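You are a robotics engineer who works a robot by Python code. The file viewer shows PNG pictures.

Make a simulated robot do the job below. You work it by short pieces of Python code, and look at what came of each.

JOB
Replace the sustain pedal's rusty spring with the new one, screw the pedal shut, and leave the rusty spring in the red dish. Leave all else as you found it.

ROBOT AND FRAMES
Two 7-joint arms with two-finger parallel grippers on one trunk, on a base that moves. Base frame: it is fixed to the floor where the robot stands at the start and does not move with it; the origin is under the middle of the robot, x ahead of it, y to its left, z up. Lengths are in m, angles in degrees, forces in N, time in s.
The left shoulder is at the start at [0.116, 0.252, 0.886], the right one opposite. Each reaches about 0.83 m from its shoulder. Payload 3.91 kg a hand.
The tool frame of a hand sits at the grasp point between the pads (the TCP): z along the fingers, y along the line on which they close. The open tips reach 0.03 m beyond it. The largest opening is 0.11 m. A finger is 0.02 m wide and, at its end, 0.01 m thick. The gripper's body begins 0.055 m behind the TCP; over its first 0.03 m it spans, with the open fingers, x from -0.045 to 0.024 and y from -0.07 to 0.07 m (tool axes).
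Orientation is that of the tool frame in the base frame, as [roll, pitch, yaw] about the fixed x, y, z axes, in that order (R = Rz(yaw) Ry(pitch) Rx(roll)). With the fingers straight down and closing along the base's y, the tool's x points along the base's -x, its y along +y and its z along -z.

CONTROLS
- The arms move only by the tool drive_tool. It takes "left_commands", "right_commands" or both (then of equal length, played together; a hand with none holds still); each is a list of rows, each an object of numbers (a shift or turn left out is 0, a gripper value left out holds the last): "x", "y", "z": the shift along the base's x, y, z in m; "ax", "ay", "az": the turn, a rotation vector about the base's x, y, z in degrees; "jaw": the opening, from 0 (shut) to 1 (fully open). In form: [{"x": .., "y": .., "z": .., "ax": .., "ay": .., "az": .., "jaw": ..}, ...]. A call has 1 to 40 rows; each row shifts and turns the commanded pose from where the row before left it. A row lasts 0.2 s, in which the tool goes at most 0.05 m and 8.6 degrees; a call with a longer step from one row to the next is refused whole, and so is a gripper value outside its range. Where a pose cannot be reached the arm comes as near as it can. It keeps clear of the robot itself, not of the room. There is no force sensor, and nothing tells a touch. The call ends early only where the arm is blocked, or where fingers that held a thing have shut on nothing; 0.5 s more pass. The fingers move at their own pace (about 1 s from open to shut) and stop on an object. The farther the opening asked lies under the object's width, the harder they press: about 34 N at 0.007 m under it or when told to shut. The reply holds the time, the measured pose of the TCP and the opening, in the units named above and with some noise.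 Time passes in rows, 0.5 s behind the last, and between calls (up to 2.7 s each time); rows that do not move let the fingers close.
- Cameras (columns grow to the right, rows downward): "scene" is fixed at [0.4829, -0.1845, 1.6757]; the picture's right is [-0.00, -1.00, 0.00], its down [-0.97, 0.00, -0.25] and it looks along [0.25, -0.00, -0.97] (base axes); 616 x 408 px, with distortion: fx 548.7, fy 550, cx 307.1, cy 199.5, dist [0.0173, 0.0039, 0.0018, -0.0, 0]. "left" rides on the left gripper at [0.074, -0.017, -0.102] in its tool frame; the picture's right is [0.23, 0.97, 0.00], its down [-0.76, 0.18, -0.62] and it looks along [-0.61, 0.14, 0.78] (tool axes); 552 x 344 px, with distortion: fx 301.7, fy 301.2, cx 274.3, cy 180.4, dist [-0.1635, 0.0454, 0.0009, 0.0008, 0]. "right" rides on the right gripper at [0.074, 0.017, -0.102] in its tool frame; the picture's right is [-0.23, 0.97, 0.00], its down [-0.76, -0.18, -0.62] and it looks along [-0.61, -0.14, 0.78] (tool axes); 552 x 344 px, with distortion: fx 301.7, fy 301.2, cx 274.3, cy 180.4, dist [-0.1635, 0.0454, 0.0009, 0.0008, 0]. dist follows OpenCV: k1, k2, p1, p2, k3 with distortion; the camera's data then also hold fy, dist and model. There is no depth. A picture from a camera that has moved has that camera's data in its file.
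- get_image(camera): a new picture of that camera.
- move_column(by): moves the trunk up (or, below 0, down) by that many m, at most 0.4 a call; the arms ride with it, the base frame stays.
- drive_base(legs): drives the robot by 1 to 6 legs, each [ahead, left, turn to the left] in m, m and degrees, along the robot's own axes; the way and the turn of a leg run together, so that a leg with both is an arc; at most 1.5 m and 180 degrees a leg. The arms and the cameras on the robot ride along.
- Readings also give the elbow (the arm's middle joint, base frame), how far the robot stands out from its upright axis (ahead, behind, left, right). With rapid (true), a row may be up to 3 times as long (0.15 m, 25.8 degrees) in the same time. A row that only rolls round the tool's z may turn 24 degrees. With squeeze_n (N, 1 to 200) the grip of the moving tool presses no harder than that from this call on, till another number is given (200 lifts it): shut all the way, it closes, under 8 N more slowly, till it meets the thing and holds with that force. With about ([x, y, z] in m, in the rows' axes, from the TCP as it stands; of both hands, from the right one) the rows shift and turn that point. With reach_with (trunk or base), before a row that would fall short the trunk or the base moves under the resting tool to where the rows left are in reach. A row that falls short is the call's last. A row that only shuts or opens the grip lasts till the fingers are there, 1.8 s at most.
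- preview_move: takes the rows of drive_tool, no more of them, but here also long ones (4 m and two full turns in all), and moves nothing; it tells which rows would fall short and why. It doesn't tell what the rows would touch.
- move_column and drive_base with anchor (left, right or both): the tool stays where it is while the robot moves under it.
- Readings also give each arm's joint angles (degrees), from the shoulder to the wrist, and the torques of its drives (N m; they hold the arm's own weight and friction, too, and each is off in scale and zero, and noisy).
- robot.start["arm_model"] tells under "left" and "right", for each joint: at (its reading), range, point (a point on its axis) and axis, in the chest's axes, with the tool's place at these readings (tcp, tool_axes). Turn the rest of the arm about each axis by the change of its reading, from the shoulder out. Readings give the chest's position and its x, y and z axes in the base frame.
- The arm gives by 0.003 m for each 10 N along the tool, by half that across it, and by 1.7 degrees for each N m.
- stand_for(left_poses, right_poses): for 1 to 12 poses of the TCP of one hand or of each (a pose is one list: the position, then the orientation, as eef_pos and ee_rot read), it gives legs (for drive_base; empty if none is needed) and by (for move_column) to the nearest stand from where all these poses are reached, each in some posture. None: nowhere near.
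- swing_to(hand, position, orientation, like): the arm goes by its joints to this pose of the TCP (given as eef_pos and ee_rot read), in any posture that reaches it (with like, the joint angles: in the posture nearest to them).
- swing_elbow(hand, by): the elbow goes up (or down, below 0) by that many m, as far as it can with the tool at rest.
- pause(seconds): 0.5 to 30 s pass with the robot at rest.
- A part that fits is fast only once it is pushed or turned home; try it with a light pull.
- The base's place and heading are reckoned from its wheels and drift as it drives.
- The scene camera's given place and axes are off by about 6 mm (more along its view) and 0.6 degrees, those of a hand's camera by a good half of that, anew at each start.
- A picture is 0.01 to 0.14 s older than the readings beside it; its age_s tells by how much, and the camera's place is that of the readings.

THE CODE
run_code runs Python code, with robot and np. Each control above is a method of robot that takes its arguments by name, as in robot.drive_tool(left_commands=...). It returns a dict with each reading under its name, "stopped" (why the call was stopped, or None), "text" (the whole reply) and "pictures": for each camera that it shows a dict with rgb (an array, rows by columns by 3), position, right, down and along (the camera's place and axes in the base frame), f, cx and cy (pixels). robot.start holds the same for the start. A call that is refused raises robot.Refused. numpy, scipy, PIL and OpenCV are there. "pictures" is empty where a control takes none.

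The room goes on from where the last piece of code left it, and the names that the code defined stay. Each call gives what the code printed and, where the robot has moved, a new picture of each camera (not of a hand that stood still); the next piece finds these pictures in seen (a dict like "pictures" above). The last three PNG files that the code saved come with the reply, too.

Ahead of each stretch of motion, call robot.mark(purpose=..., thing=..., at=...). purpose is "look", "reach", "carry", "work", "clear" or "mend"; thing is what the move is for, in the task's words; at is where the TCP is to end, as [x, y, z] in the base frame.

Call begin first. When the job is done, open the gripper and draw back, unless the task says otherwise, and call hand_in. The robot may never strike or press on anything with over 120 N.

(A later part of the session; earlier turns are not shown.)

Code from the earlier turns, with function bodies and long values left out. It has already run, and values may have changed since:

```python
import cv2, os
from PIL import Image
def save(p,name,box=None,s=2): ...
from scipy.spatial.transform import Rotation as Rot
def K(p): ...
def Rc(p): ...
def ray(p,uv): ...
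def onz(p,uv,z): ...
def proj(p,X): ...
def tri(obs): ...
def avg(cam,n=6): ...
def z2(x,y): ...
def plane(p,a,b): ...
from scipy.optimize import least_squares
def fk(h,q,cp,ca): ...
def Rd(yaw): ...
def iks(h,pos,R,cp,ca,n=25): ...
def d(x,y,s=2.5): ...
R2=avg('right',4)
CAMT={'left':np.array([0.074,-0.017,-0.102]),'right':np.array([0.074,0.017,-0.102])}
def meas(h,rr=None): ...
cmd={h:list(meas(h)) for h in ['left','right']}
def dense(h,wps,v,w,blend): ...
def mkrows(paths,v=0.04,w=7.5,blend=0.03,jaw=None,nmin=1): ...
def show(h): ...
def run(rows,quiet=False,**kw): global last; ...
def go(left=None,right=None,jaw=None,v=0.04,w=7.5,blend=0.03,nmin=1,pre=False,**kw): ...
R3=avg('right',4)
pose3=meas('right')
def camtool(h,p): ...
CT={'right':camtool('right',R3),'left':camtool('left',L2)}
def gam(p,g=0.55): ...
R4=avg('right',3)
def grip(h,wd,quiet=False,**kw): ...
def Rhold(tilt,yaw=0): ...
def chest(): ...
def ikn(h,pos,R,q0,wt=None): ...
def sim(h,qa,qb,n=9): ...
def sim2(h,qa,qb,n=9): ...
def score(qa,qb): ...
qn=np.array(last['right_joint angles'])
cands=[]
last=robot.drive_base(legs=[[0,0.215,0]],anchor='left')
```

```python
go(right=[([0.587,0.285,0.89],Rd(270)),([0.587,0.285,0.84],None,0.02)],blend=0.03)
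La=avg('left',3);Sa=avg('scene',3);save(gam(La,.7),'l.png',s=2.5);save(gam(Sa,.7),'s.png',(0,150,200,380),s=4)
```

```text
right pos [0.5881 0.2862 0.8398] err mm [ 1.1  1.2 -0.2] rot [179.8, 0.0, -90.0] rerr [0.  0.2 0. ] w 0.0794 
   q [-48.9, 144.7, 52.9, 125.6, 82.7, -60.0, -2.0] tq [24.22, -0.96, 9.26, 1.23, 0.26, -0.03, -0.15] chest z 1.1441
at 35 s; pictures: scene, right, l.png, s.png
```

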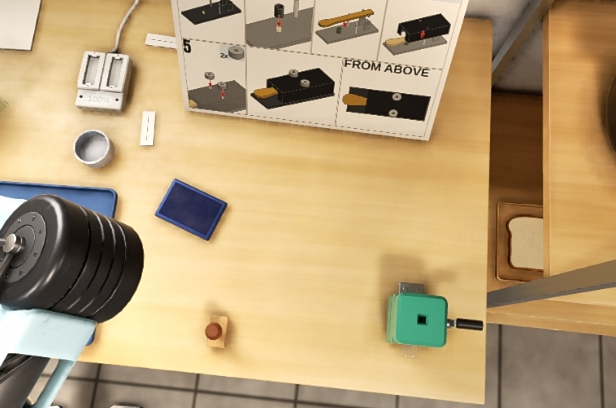

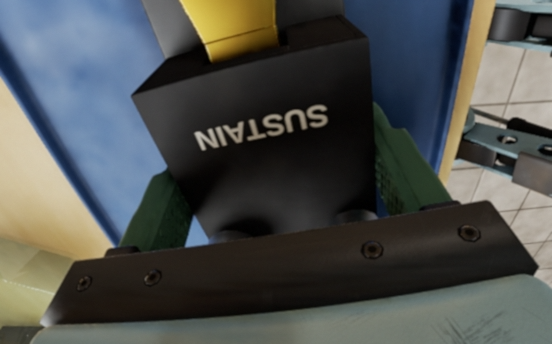

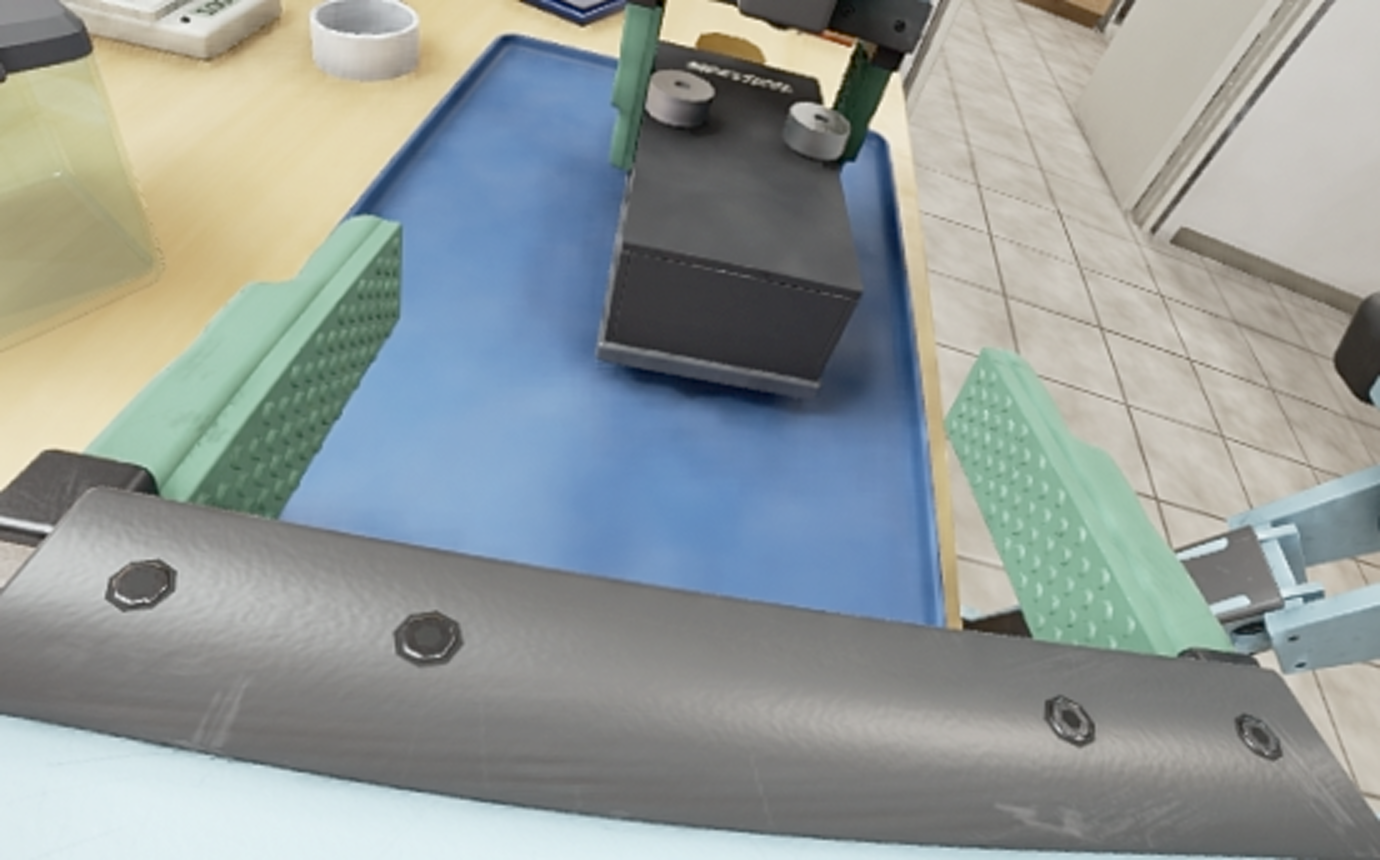

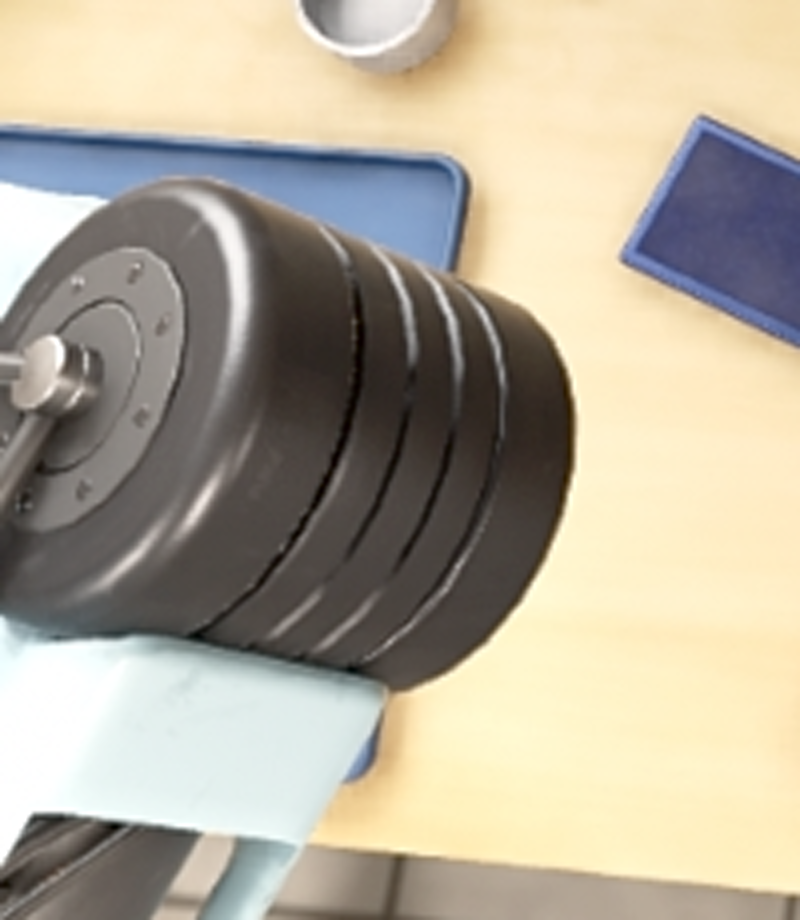

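```python
print(onz(La,d(615,62),.787),onz(La,d(872,140),.787),onz(La,d(660,41),.85),onz(La,d(817,76),.85))
go(right=[([0.587,0.285,0.826],None)],v=0.005)
print(last['text'])
Ra=avg('right',3)
```

```text
[0.6494 0.1178 0.787 ] [0.4754 0.1406 0.787 ] [0.6246 0.2288 0.85  ] [0.5431 0.2233 0.85  ]
right pos [0.5874 0.2876 0.8323] err mm [0.4 2.6 6.3] rot [179.9, 0.2, -90.0] rerr [0.2 0.1 0. ] w 0.0795 
   q [-50.0, 145.1, 52.3, 124.8, 81.7, -59.1, -1.9] tq [17.94, 0.91, 5.49, 0.21, -0.13, 0.44, -0.1] chest z 1.143
time: 36.5
left_eef_pos: [0.6104, 0.5216, 0.9014]
left_ee_rot: [-179.9, -77.8, -90.4]
left_gripper_width: 0.1101
left_joint angles: [86.1, 56.0, -88.6, 116.1, -26.3, 26.2, -96.4]
left_joint torques: [11.71, 3.28, 6.67, 3.11, 0.35, 0.18, -0.02]
left_elbow: [0.4531, 0.9609, 1.0279]
right_eef_pos: [0.5874, 0.2876, 0.8323]
right_ee_rot: [179.9, 0.2, -90.0]
right_gripper_width: 0.0795
right_joint angles: [-50.0, 145.1, 52.3, 124.8, 81.7, -59.1, -1.9]
right_joint torques: [17.94, 0.91, 5.49, 0.21, -0.13, 0.44, -0.1]
right_elbow: [0.5509, 0.0275, 1.182]
right joints allow a turn about the tool's z of: [170.0, -170.0]
trunk travel left (down, up): [-0.399, 0.115]
robot x, y, heading: [0.2049, 0.4562, -0.4]
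stands out: [0.473, 0.292, 0.577, 0.5]
chest position: [0.2522, 0.4507, 1.143]
chest axes: [[0.8918, -0.0056, -0.4524], [0.0063, 1.0, 0.0001], [0.4523, -0.0029, 0.8918]]
at 37 s; pictures: scene, right
```

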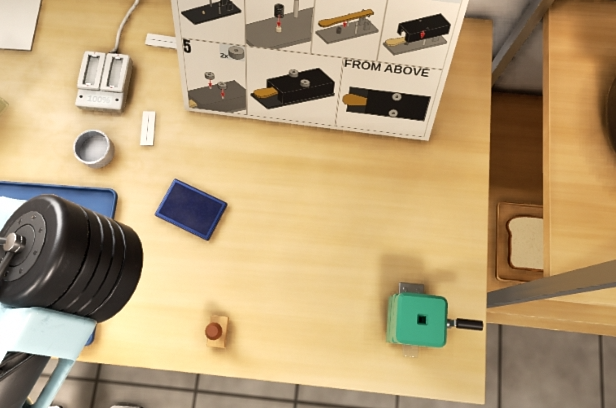

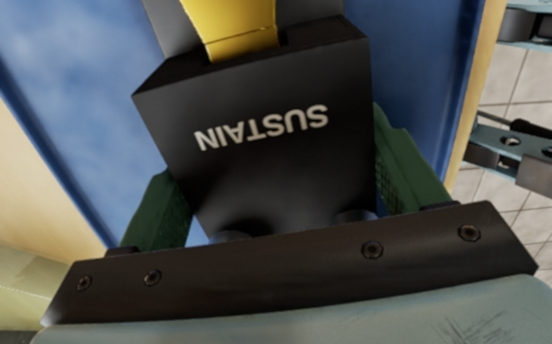

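```python
robot.mark(purpose='clear',thing='sustain pedal',at=[0.587,0.287,0.9])
grip('right',0.098)
Rb=avg('right',3);pb=meas('right')
cmd['right']=[meas('right')[0],cmd['right'][1]]
robot.mark(purpose='reach',thing='near thumb nut',at=[0.56,0.319,0.875])
go(right=[([0.587,0.286,0.90],None),([0.58,0.295,0.915],Rd(250))],blend=0.01)
Rc1=avg('right',4);pc1=meas('right');save(gam(Rc1),'r.png',s=2.5)
```

```text
right pos [0.5867 0.287  0.8279] err mm [-0.3  2.   1.9] rot [-179.7, 0.2, -89.9] rerr [ 0.2 -0.3  0.1] w 0.0975 
   q [-50.4, 145.2, 51.8, 125.0, 80.2, -58.7, -0.9] tq [19.45, -0.15, 4.94, 0.86, 0.04, -0.12, -0.07] chest z 1.1428
right pos [0.5797 0.295  0.9132] err mm [-0.3  0.  -1.8] rot [-179.8, 0.1, -110.2] rerr [ 0.03 -0.22 -0.2 ] w 0.0975 
   q [-43.3, 141.9, 61.4, 129.7, 92.0, -67.9, 17.0] tq [18.04, 1.29, 5.83, 0.17, 0.21, -0.15, -0.11] chest z 1.1448
at 39 s; pictures: scene, right, r.png
```

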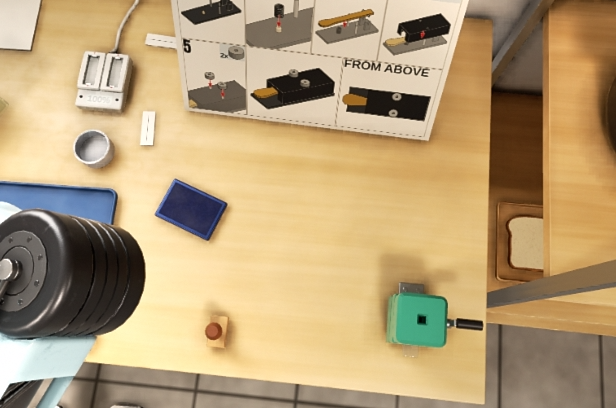

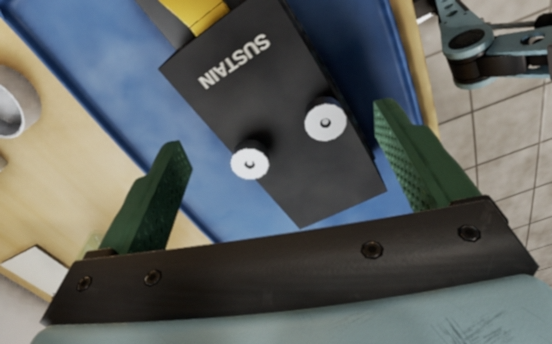

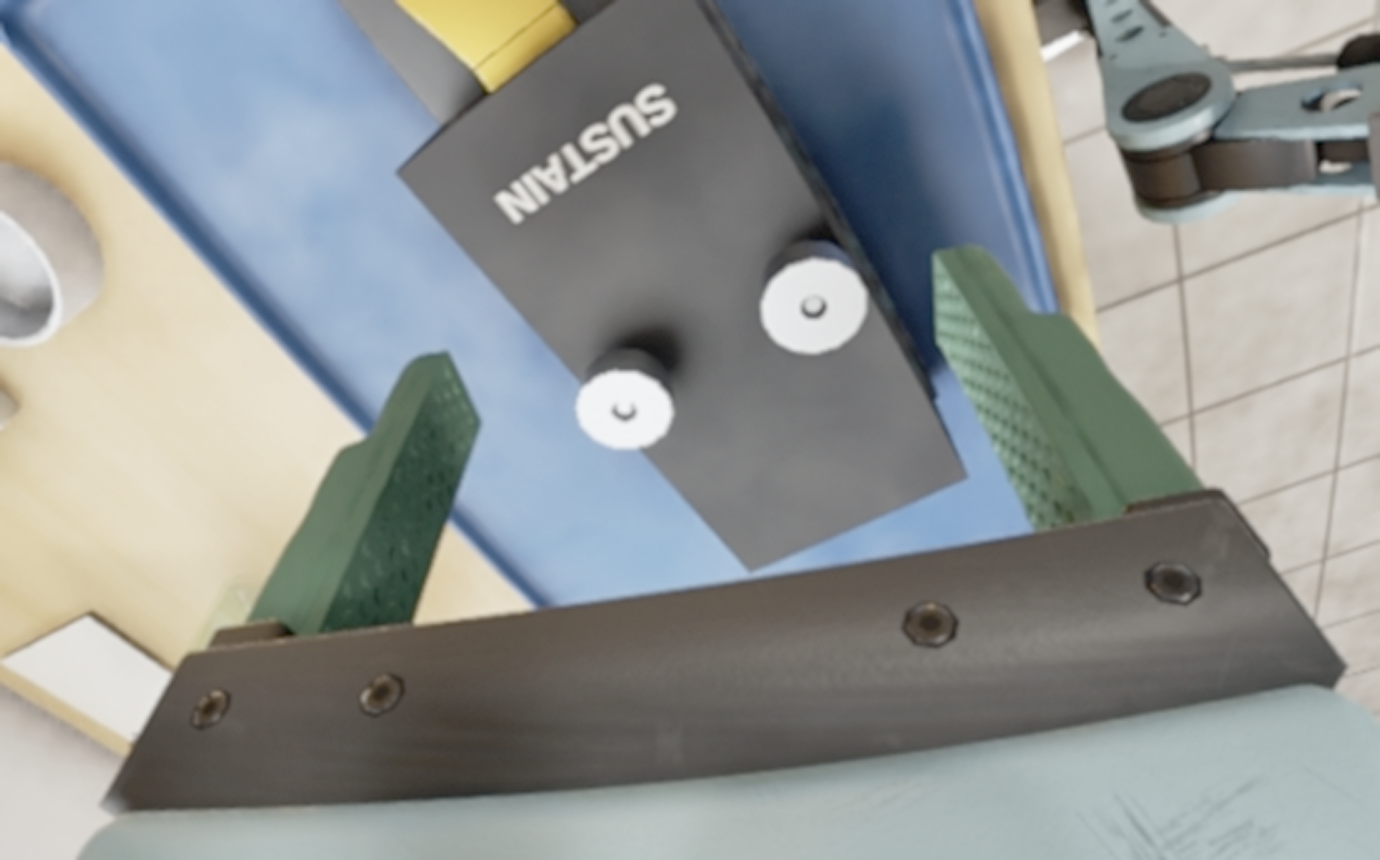

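```python
def ell(p,c,r0,n=72,band=0.3,ch=None,sign=-1,sel=None):
    # fit an ellipse to the strongest edge on rays from c
    g=p['rgb'].astype(np.float32).mean(2) if ch is None else ch
    from scipy.ndimage import map_coordinates,gaussian_filter1d
    pts=[]
    for a in np.linspace(0,2*np.pi,n,endpoint=False):
        if sel and not sel(np.degrees(a)): continue
        rr=np.arange(r0*(1-band),r0*(1+band),0.1);x=c[0]+rr*np.cos(a);y=c[1]+rr*np.sin(a)
        v=gaussian_filter1d(map_coordinates(g,[y,x],order=1,mode='nearest'),5,order=1)*sign;i=v.argmax();pts.append((x[i],y[i]))
    return np.array(pts)
def circ(p,pts,z,R=None):
    W=np.array([onz(p,u,z) for u in pts])[:,:2];c=W.mean(0)
    f=lambda x:(np.linalg.norm(W-x[:2],axis=1)-(R or x[2]))
    s=least_squares(f,np.r_[c,.013],loss='cauchy',f_scale=0.0002);return s.x,np.median(abs(s.fun))
e1n=ell(Rc1,d(814,305),20.5);e1f=ell(Rc1,d(625,409),18)
for z in [.848,.852,.856]:
    a,b=circ(Rc1,e1n,z),circ(Rc1,e1f,z);print(z,a,b,np.linalg.norm(a[0][:2]-b[0][:2]))
    c=[onz(Rc1,u,z-.014) for u in [d(397,174),d(750,571),d(967,476)]];print('  ',np.linalg.norm(c[0]-c[1]),np.linalg.norm(c[2]-c[1]))
a=circ(Rc1,e1n,.852)[0]
go(right=[([a[0],a[1],0.897],Rd(110))],jaw={'right':0.04},w=8.4)
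Rc2=avg('right',4);pc2=meas('right');save(gam(Rc2,.8),'r.png',s=2.5)
Lb=avg('left',3);save(gam(Lb,.7),'l.png',(220,0,400,170),s=6)
```

```text
0.848 (array([0.5599, 0.3233, 0.0131]), np.float64(5.844393515370451e-05)) (array([0.6177, 0.3232, 0.013 ]), np.float64(7.49705517609613e-05)) 0.05779420886096283
   0.1693927120567023 0.08072843200862427
0.852 (array([0.5594, 0.3212, 0.0127]), np.float64(5.6995646728604486e-05)) (array([0.6158, 0.321 , 0.0127]), np.float64(7.310094286071874e-05)) 0.05640519008149337
   0.1656367760909218 0.07893844460266804
0.856 (array([0.5588, 0.319 , 0.0124]), np.float64(5.555079264333955e-05)) (array([0.6139, 0.3189, 0.0124]), np.float64(7.139202486336222e-05)) 0.05501615492759099
   0.16188084012514123 0.0771484571967118
right pos [0.5603 0.321  0.8966] err mm [ 0.9 -0.2 -0.4] rot [-179.8, 0.2, 110.1] rerr [-0.26  0.12  0.1 ] w 0.0397 
   q [-46.4, 147.1, 62.0, 131.2, 88.8, -67.1, 164.6] tq [18.74, -0.65, 5.28, 0.14, 0.07, -0.02, -0.1] chest z 1.1448
at 43 s; pictures: scene, right, r.png, l.png
```

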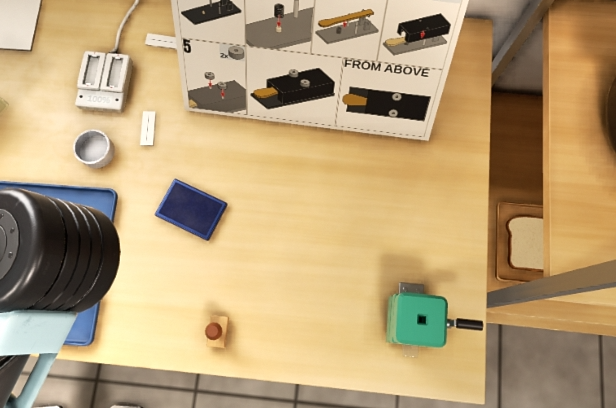

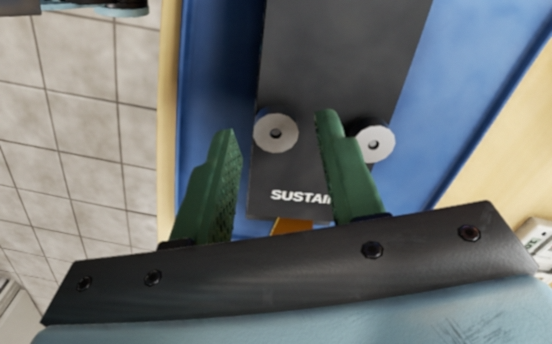

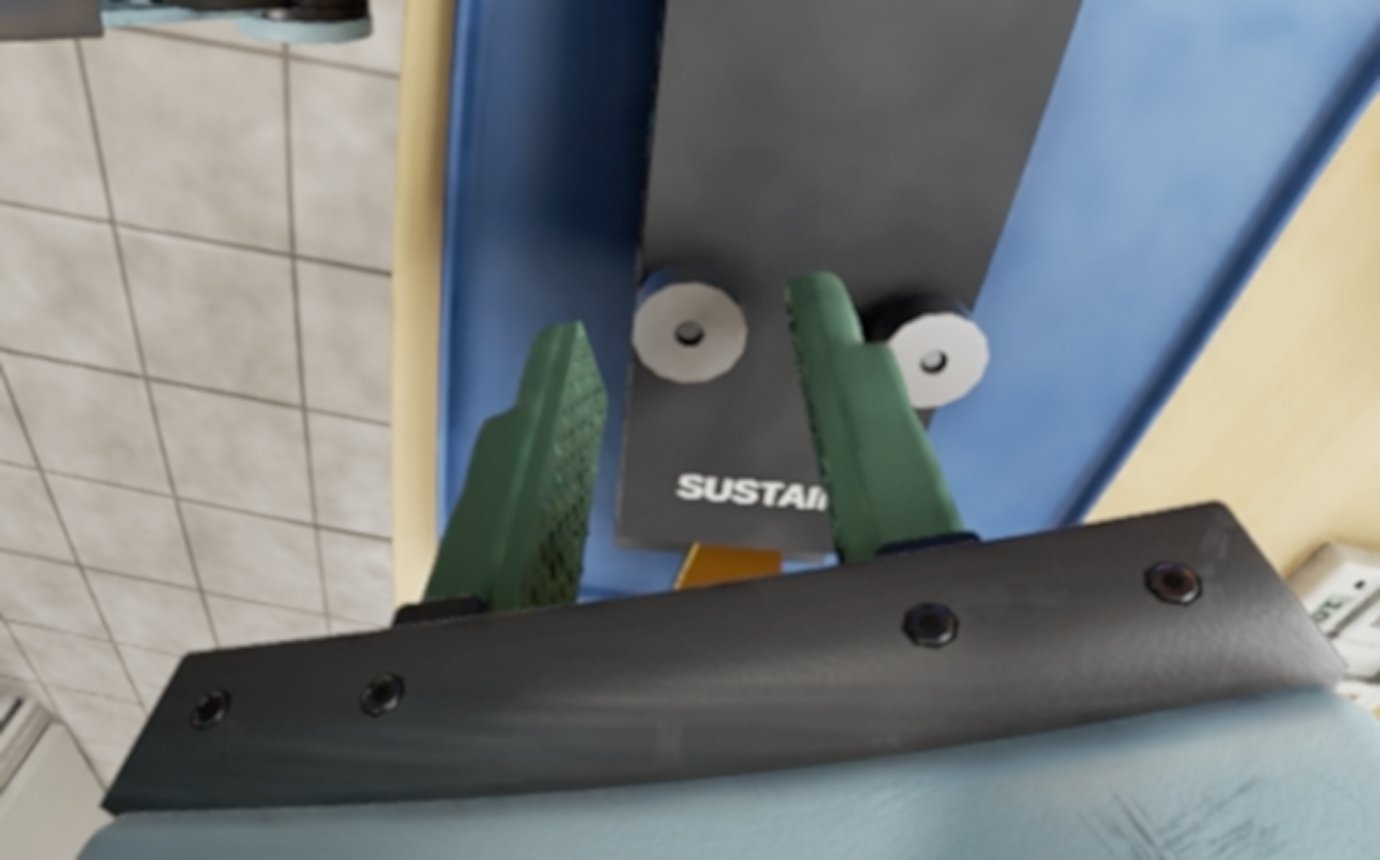

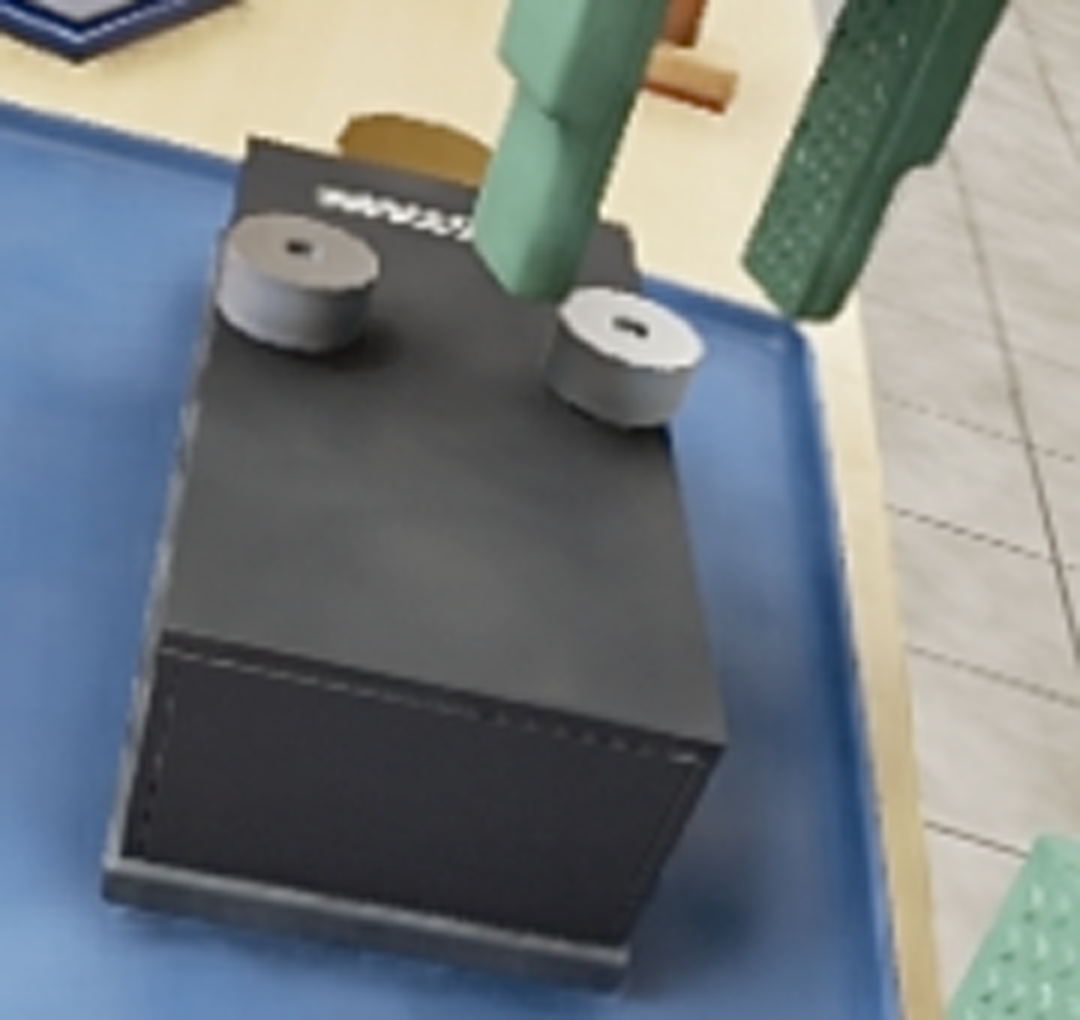

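```python
CAL={'left':np.zeros(6),'right':np.zeros(6)}
def cam(h,pose,cal=None,p=None):
    cal=CAL[h] if cal is None else cal;c=CT[h];t,R=pose
    M=R@Rot.from_rotvec(cal[3:]).as_matrix()@Rc(c)
    q=dict(p or c);q['position']=t+R@(c['position']+cal[:3]);q['right'],q['down'],q['along']=M.T;return q
def tpose(h,p):
    R=Rc(p)@Rc(CT[h]).T;return p['position']-R@CAMT[h],R
def both(h,p,m):
    t,R=tpose(h,p);return (t+m[0])/2,Rot.from_matrix([R,m[1]]).mean().as_matrix()
I3=(np.zeros(3),np.eye(3))
def ctr(p,c,r0,z):
    e=ell(p,c,r0);x=circ(p,e,z)[0];return proj(p,[x[0],x[1],z])[0]
print(tpose('right',Rc1)[0]-pc1[0],tpose('right',Rc2)[0]-pc2[0],tpose('right',R3)[0]-pose3[0])
views=[('right',both('right',R3,pose3),0,{'nn':ctr(R3,d(808,325),17.5,.847),'nf':ctr(R3,d(611,362),17,.847),'rf':d(648,542),'rn':d(862,508),'ff':d(488,75)}),
 ('right',tpose('right',R4),0,{'ff':d(322,243),'fn':d(909,97)}),
 ('right',tpose('right',R2),0,{'nn':d(577,245),'nf':d(589,311),'rf':d(701,305),'ff':d(499,324)}),
 ('right',both('right',Rb,pb),1,{'ff':None}),
 ('right',both('right',Rc1,pc1),1,{'nn':ctr(Rc1,d(814,305),20.5,.852),'nf':ctr(Rc1,d(625,409),18,.852),'ff':d(397,174),'rf':d(750,571),'rn':d(967,476)}),
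 ('right',both('right',Rc2,pc2),1,{'nn':ctr(Rc2,d(690,332),21.5,.852),'nf':d(933,361),'fn':d(615,546)}),
 ('left',both('left',Lb,meas('left')),1,{'nn':(220+631/6-.42,326/6-.42),'nf':(220+301/6-.42,250/6-.42),'rf':(220+161/6-.42,631/6-.42),'rn':(220+727/6-.42,744/6-.42),'ff':(220+248/6-.42,135/6-.42),'fn':(220+629/6-.42,228/6-.42)})]
views.pop(3)
fing=[('right',.11,[(1,1,d(968,249)),(-1,1,d(969,331)),(1,-1,d(417,359)),(-1,-1,d(456,428))]),
 ('right',.0975,[(1,1,d(933,255)),(-1,1,d(937,337)),(1,-1,d(446,352)),(-1,-1,d(481,422))]),
 ('right',.0397,[(1,1,d(787,280)),(1,-1,d(581,321)),(-1,-1,d(608,396))]),
 ('left',.11,[(1,-1,d(401,224)),(-1,-1,d(401,318)),(1,1,d(984,349)),(-1,1,d(945,424))])]
def unpack(x):
    return {'right':x[:6],'left':x[6:12]},x[12:20].reshape(2,4),x[20:27],x[27:].reshape(-1,6)
def model(g):
    s,hw,lf,lr,hn=g[:5]
    return {'nn':[-s,0,hn],'nf':[s,0,hn],'rf':[hw,lr,0],'rn':[-hw,lr,0],'ff':[hw,-lf,0],'fn':[-hw,-lf,0]}
def resid(x):
    cal,pp,g,dv=unpack(x);M=model(g);out=[]
    for (h,(t,R),k,ob),e in zip(views,dv):
        c=cam(h,(t+e[:3],Rot.from_rotvec(e[3:]).as_matrix()@R),cal[h]);Rz=Rot.from_rotvec([0,0,pp[k][3]]).as_matrix()
        for n,uv in ob.items(): out+=list((proj(c,Rz@M[n]+pp[k][:3])[0]-uv)/0.5)
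        out+=list(e[:3]/0.0007)+list(e[3:]/0.002)
    for h,w,ob in fing:
        c=cam(h,I3,cal[h])
        for sx,sy,uv in ob: out+=list((proj(c,[sx*g[5],sy*w/2,g[6]])[0]-uv)/0.7)
    for h in cal: out+=list(cal[h][:3]/0.004)+list(cal[h][3:]/0.006)
    out+=[(g[6]-.03)/.002,(g[1]-.04)/.0005]
    return np.array(out)
x0=np.r_[np.zeros(12),.74,-.2865,.833,-.125,.587,.321,.839,0,.028,.04,.083,.085,.013,.0095,.03,np.zeros(6*len(views))]
s=least_squares(resid,x0,x_scale=1e-3);cal,pp,g,dv=unpack(s.x);sd=np.sqrt(np.diag(np.linalg.inv(s.jac.T@s.jac)))
print(2*s.cost,len(s.fun));print(cal,pp,g,dv,sep='\n');print(sd[:27])
```

```text
[-0.      0.0021 -0.0007] [-0.0014  0.0015 -0.0002] [ 0.0003  0.0013 -0.0009]
85.99727190461873 130
{'right': array([-0.    , -0.0011,  0.0006, -0.0003,  0.0021, -0.0076]), 'left': array([-0.007 , -0.0004,  0.0079,  0.0007, -0.0005,  0.0019])}
[[ 0.7391 -0.2876  0.8342 -0.1172]
 [ 0.5874  0.3182  0.8405  0.0108]]
[0.0276 0.0394 0.0793 0.0858 0.0148 0.0092 0.0291]
[[-0.0003  0.0008  0.0005  0.0006  0.      0.0012]
 [ 0.0002 -0.0004 -0.0007  0.0003  0.0005 -0.0016]
 [ 0.     -0.0004  0.0002 -0.0018 -0.0005  0.0001]
 [ 0.0002 -0.0005  0.0015  0.0002 -0.0008  0.0004]
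 [ 0.0003  0.0008 -0.0013  0.003  -0.0012 -0.0007]
 [-0.0005 -0.0003 -0.0002  0.0001 -0.0004 -0.0004]]
[0.0004 0.0004 0.001  0.0023 0.0024 0.0022 0.0005 0.0006 0.0011 0.0034
 0.0034 0.0029 0.0005 0.0006 0.001  0.0031 0.0005 0.0005 0.0008 0.0028
 0.0002 0.0002 0.0004 0.0005 0.0003 0.0001 0.0009]
at 43 s; pictures: none, as the robot has not moved
```

```python
CAL.update(cal);PP=pp[1].copy();G=g.copy()
robot.mark(purpose='reach',thing='near thumb nut',at=[0.56,0.318,0.872])
p0=cmd['right'][0].copy()
go(right=[(p0+[-0.0001,-0.0047,-0.008],None),(p0+[-0.0001,-0.0047,-0.023],None)],v=0.008,blend=0.004)
def tc(h,p=None): return cam(h,I3,None,p)
Rn=avg('right',4);save(gam(Rn,.8),'r.png',(180,70,390,240),s=5)
c=tc('right',Rn);u0=proj(c,[0,0,0.017])[0];e=ell(Rn,u0,27,sel=lambda a:50<a<140 or 220<a<300 or a<20)
for z in [.015,.017,.019]: print(z,circ(c,e,z))
Lb=avg('left',3);save(gam(Lb,.7),'l.png',(220,0,400,110),s=6)
```

```text
right pos [0.5593 0.3173 0.8739] err mm [ 0.   0.8 -0.1] rot [-179.8, 0.0, 110.1] rerr [-0.07  0.19  0.1 ] w 0.0397 
   q [-49.0, 146.7, 60.5, 130.9, 84.8, -66.2, 165.0] tq [18.51, 0.25, 5.51, 0.68, 0.14, -0.04, 0.0] chest z 1.1433
0.015 (array([0.002 , 0.0008, 0.0119]), np.float64(7.284730637998997e-05))
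0.017 (array([0.0008, 0.0006, 0.0121]), np.float64(7.397350763047039e-05))
0.019 (array([-0.0004,  0.0003,  0.0123]), np.float64(7.50986947681857e-05))
at 45 s; pictures: scene, right, r.png, l.png
```

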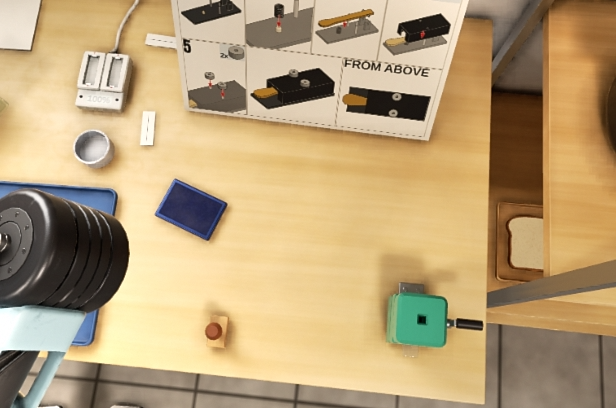

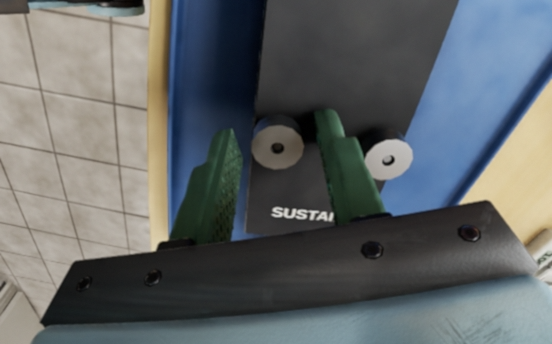

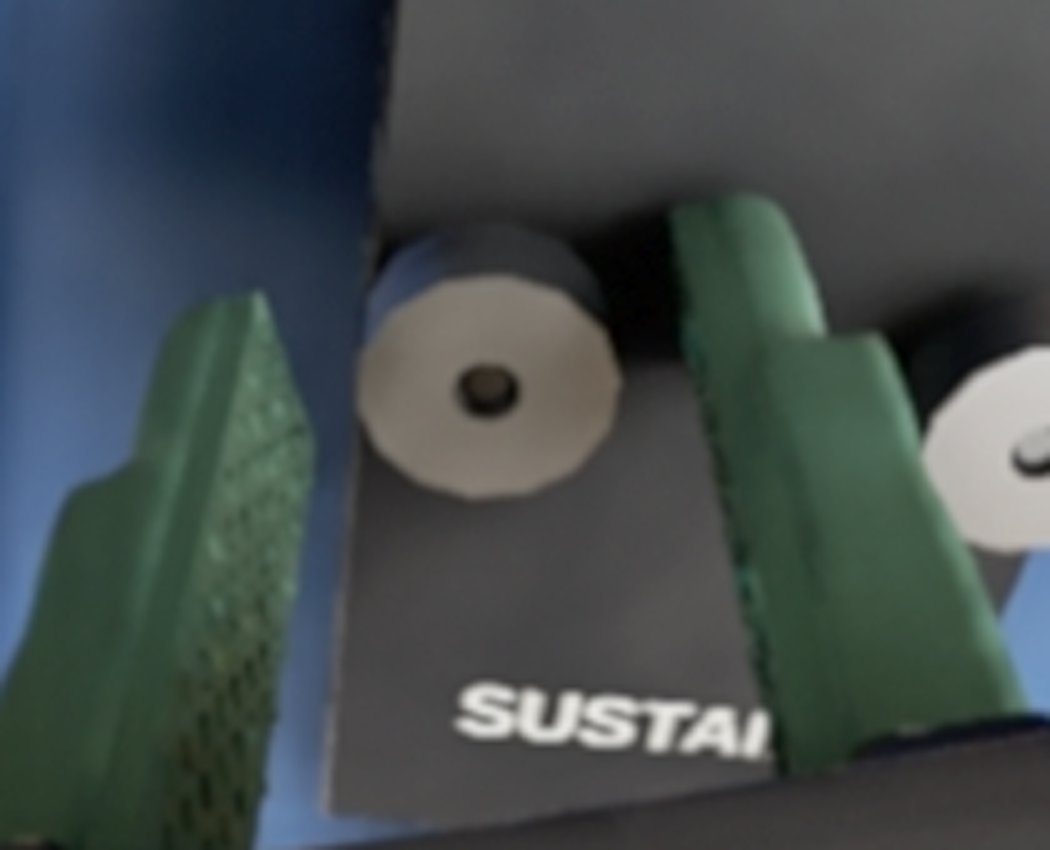

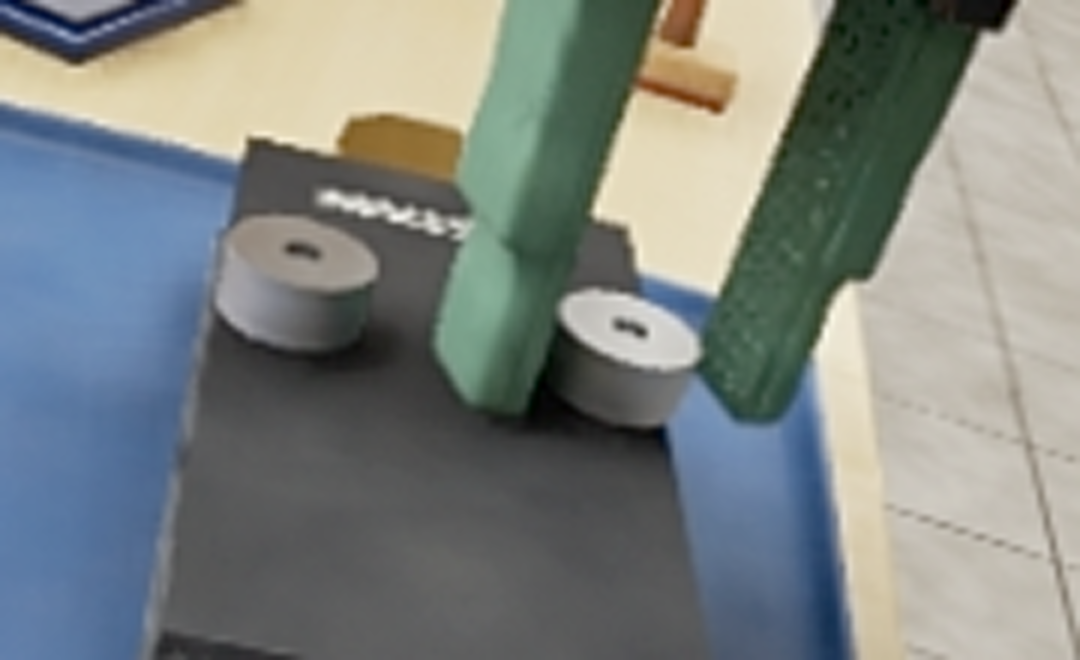

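```python
def roll(h,deg,dz=0,step=22,dxy=(0,0),jaw=None,quiet=False,**kw):
    n=max(1,int(np.ceil(abs(deg)/step)));rows=[]
    for i in range(n):
        row=dict(az=deg/n)
        if dz: row['z']=dz/n
        if dxy[0] or dxy[1]: row['x']=dxy[0]/n;row['y']=dxy[1]/n
        if jaw is not None: row['jaw']=jaw/0.11
        rows.append(row)
    return run({h:rows},quiet=quiet,**kw)
def duo(name='d.png',n=3):
    global Rn,Ln
    Rn=avg('right',n);Ln=avg('left',n)
    a=cv2.resize(gam(Rn,.8)[50:240,160:400],None,fx=4,fy=4,interpolation=cv2.INTER_CUBIC)
    b=cv2.resize(gam(Ln,.7)[0:190,210:390],None,fx=4,fy=4,interpolation=cv2.INTER_CUBIC)
    Image.fromarray(np.hstack([a,b])).save(name)
Ltight=Lb
robot.mark(purpose='work',thing='near thumb nut (unscrew)',at=[0.56,0.318,0.874])
grip('right',0.0)
N1=cmd['right'][0].copy();duo('d0.png');Rg0=Rn
roll('right',40,step=10)
duo()
```

```text
right pos [0.5597 0.3175 0.8739] err mm [ 0.4  1.  -0.1] rot [-179.9, 0.0, 110.2] rerr [-0.03  0.09  0.2 ] w 0.0223 
   q [-49.0, 146.7, 60.5, 130.9, 84.8, -66.1, 165.0] tq [17.56, 0.52, 4.97, 1.24, 0.41, -0.29, 0.08] chest z 1.1433
right pos [0.5597 0.3175 0.874 ] err mm [0.4 1.  0. ] rot [-179.9, 0.2, 150.3] rerr [-0.19 -0.12  0.3 ] w 0.0223 
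   q [-48.7, 146.9, 60.0, 130.8, 84.7, -65.7, 125.1] tq [17.01, -0.24, 4.32, 1.37, 0.21, 0.26, -0.1] chest z 1.1437
at 46 s; pictures: scene, right, d0.png, d.png
```

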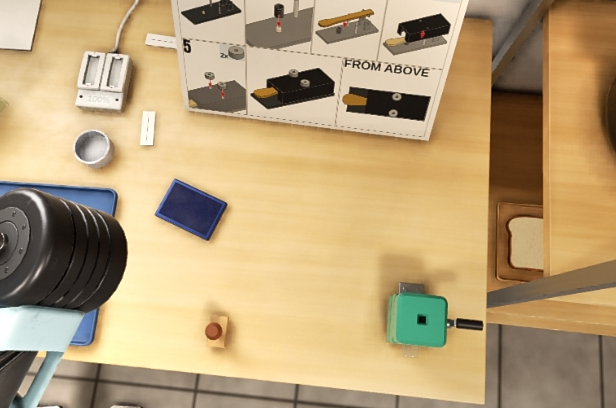

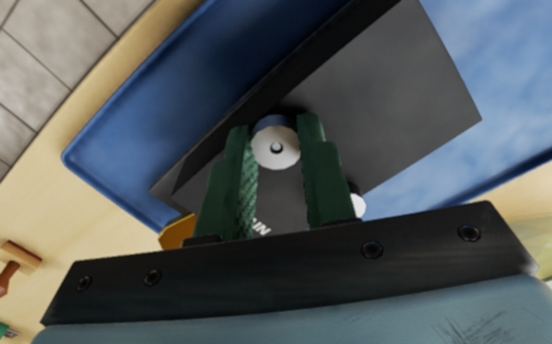

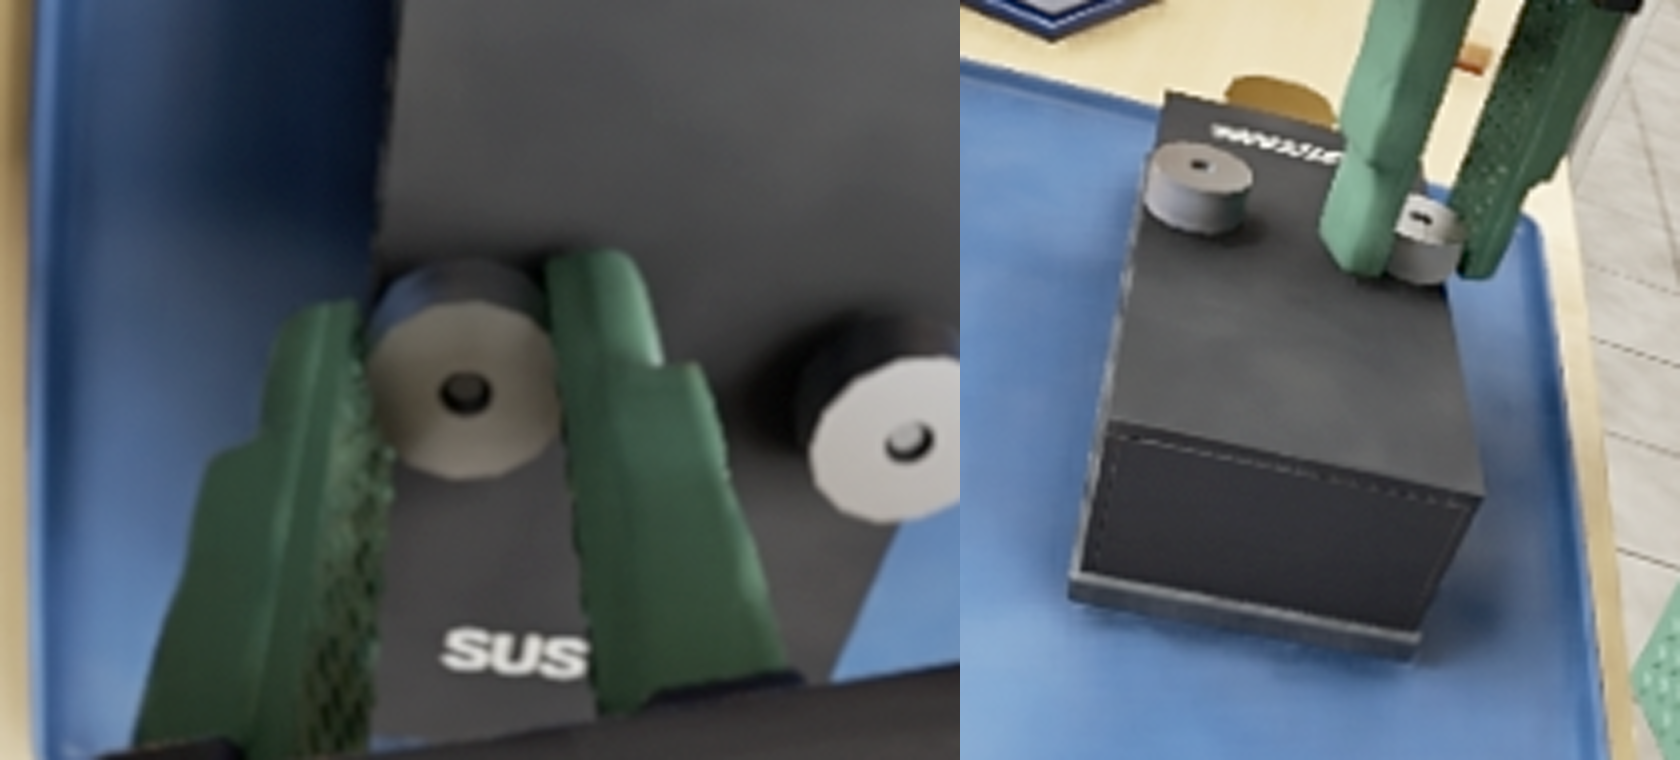

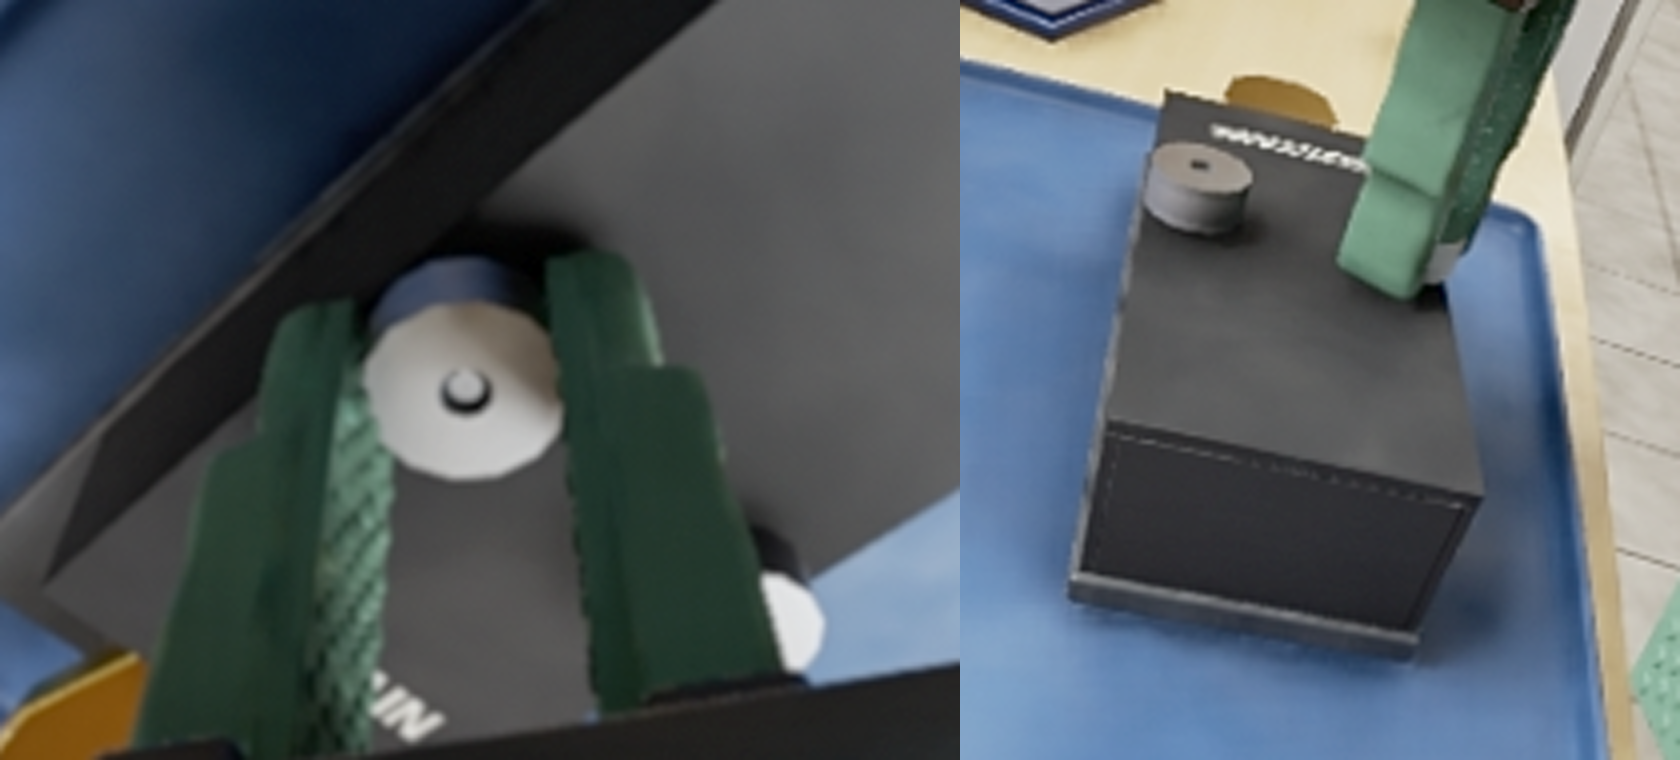

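```python
roll('right',290,dz=0.0015)
duo();Rg1=Rn
```

```text
right pos [0.5601 0.3159 0.8748] err mm [ 0.8 -0.6 -0.7] rot [-179.9, 0.3, 80.1] rerr [-0.28  0.15  0.1 ] w 0.0223 
   q [-47.9, 146.9, 60.4, 131.0, 85.8, -66.1, -164.9] tq [17.25, 1.01, 5.86, 0.52, 0.11, 0.74, -0.21] chest z 1.1409
at 50 s; pictures: scene, right, d.png
```

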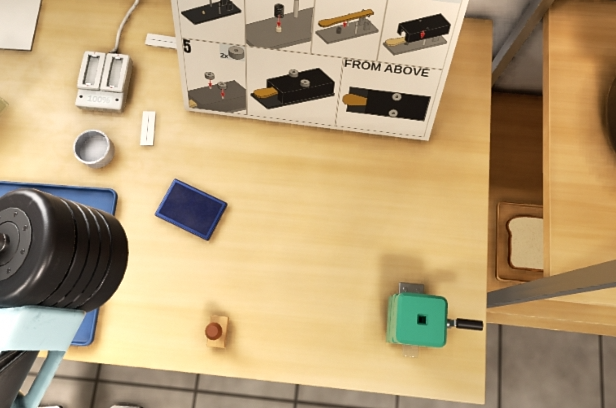

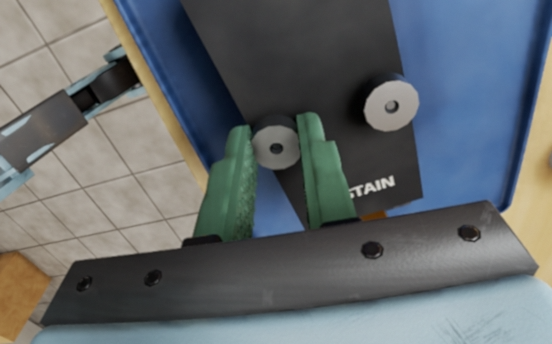

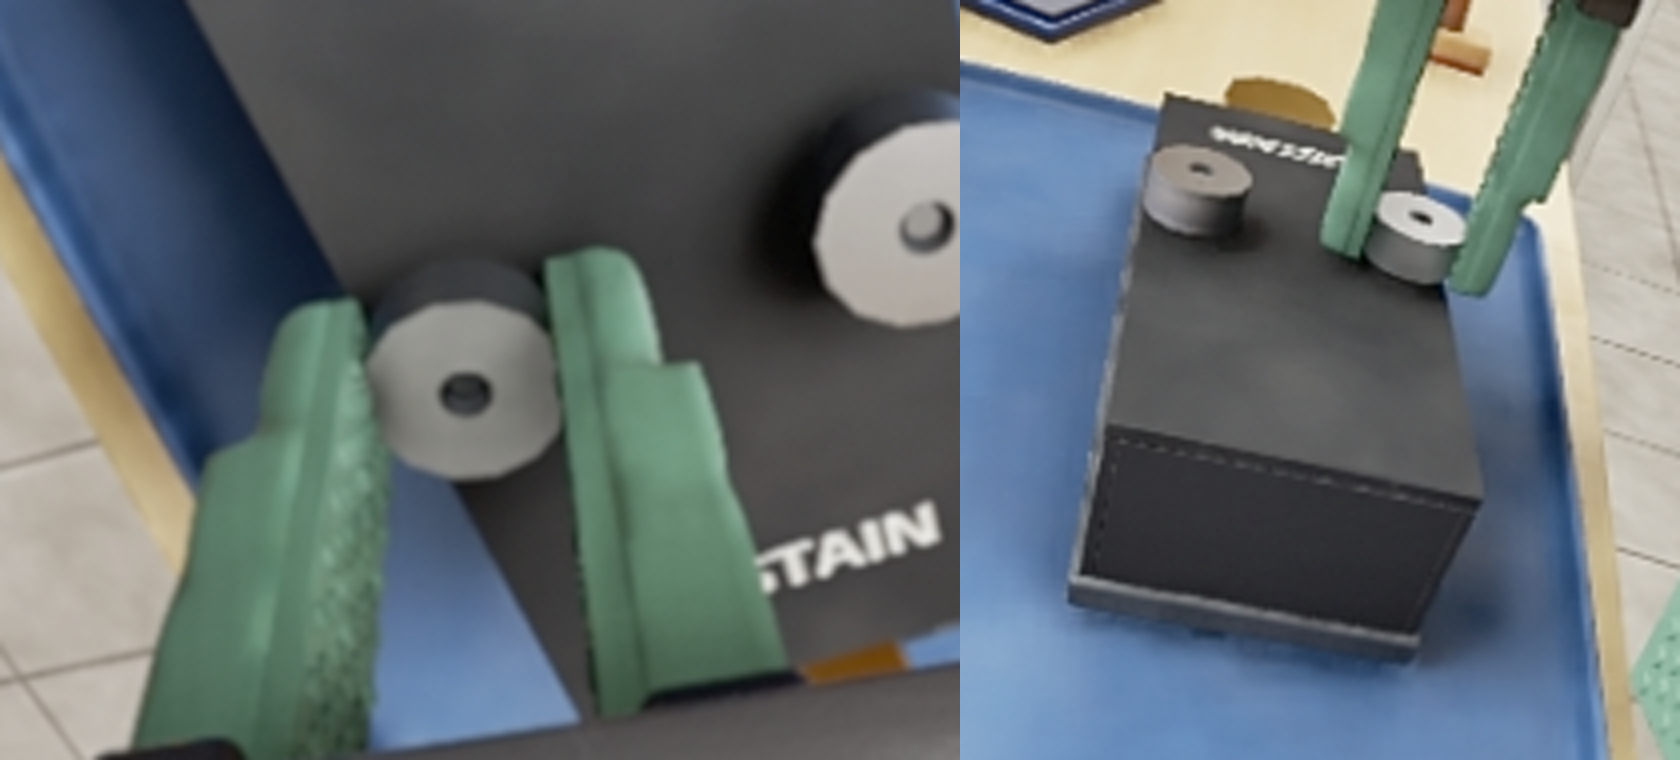

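```python
def other_nut(p,guess):
    # height of the other nut's top in the tool frame, from its known distance to the tool axis
    c=tc('right',p);u=np.array(guess,float)
    for it in range(2):
        e=ell(p,u,26,band=0.2);x=circ(c,e,0.018)[0];u=proj(c,[x[0],x[1],.018])[0]
    zs=np.linspace(0,.05,501);o,dd=ray(c,u);W=o+dd*((zs-o[2])/dd[2])[:,None]
    return u,zs[np.argmin(abs(np.linalg.norm(W[:,:2],axis=1)-.0552))]
print(other_nut(Rg0,(387,160)),other_nut(Rg1,(391,106)))
go(right=[(cmd['right'][0]+[0,0,0.0015],None)])
duo();print(other_nut(Rn,(391,106)))
```

```text
(array([386.8646, 160.3655]), np.float64(0.019)) (array([391.3521, 106.6541]), np.float64(0.020300000000000002))
right pos [0.5601 0.3159 0.8748] err mm [ 0.8 -0.6 -2.2] rot [-179.8, 0.3, 80.1] rerr [-0.26  0.25  0.1 ] w 0.0223 
   q [-47.9, 146.9, 60.4, 131.0, 85.8, -66.0, -165.0] tq [20.44, 0.12, 7.37, 1.09, 0.3, 0.56, 0.01] chest z 1.1409
(array([391.3754, 106.7801]), np.float64(0.020300000000000002))
at 50 s; pictures: scene, d.png
```

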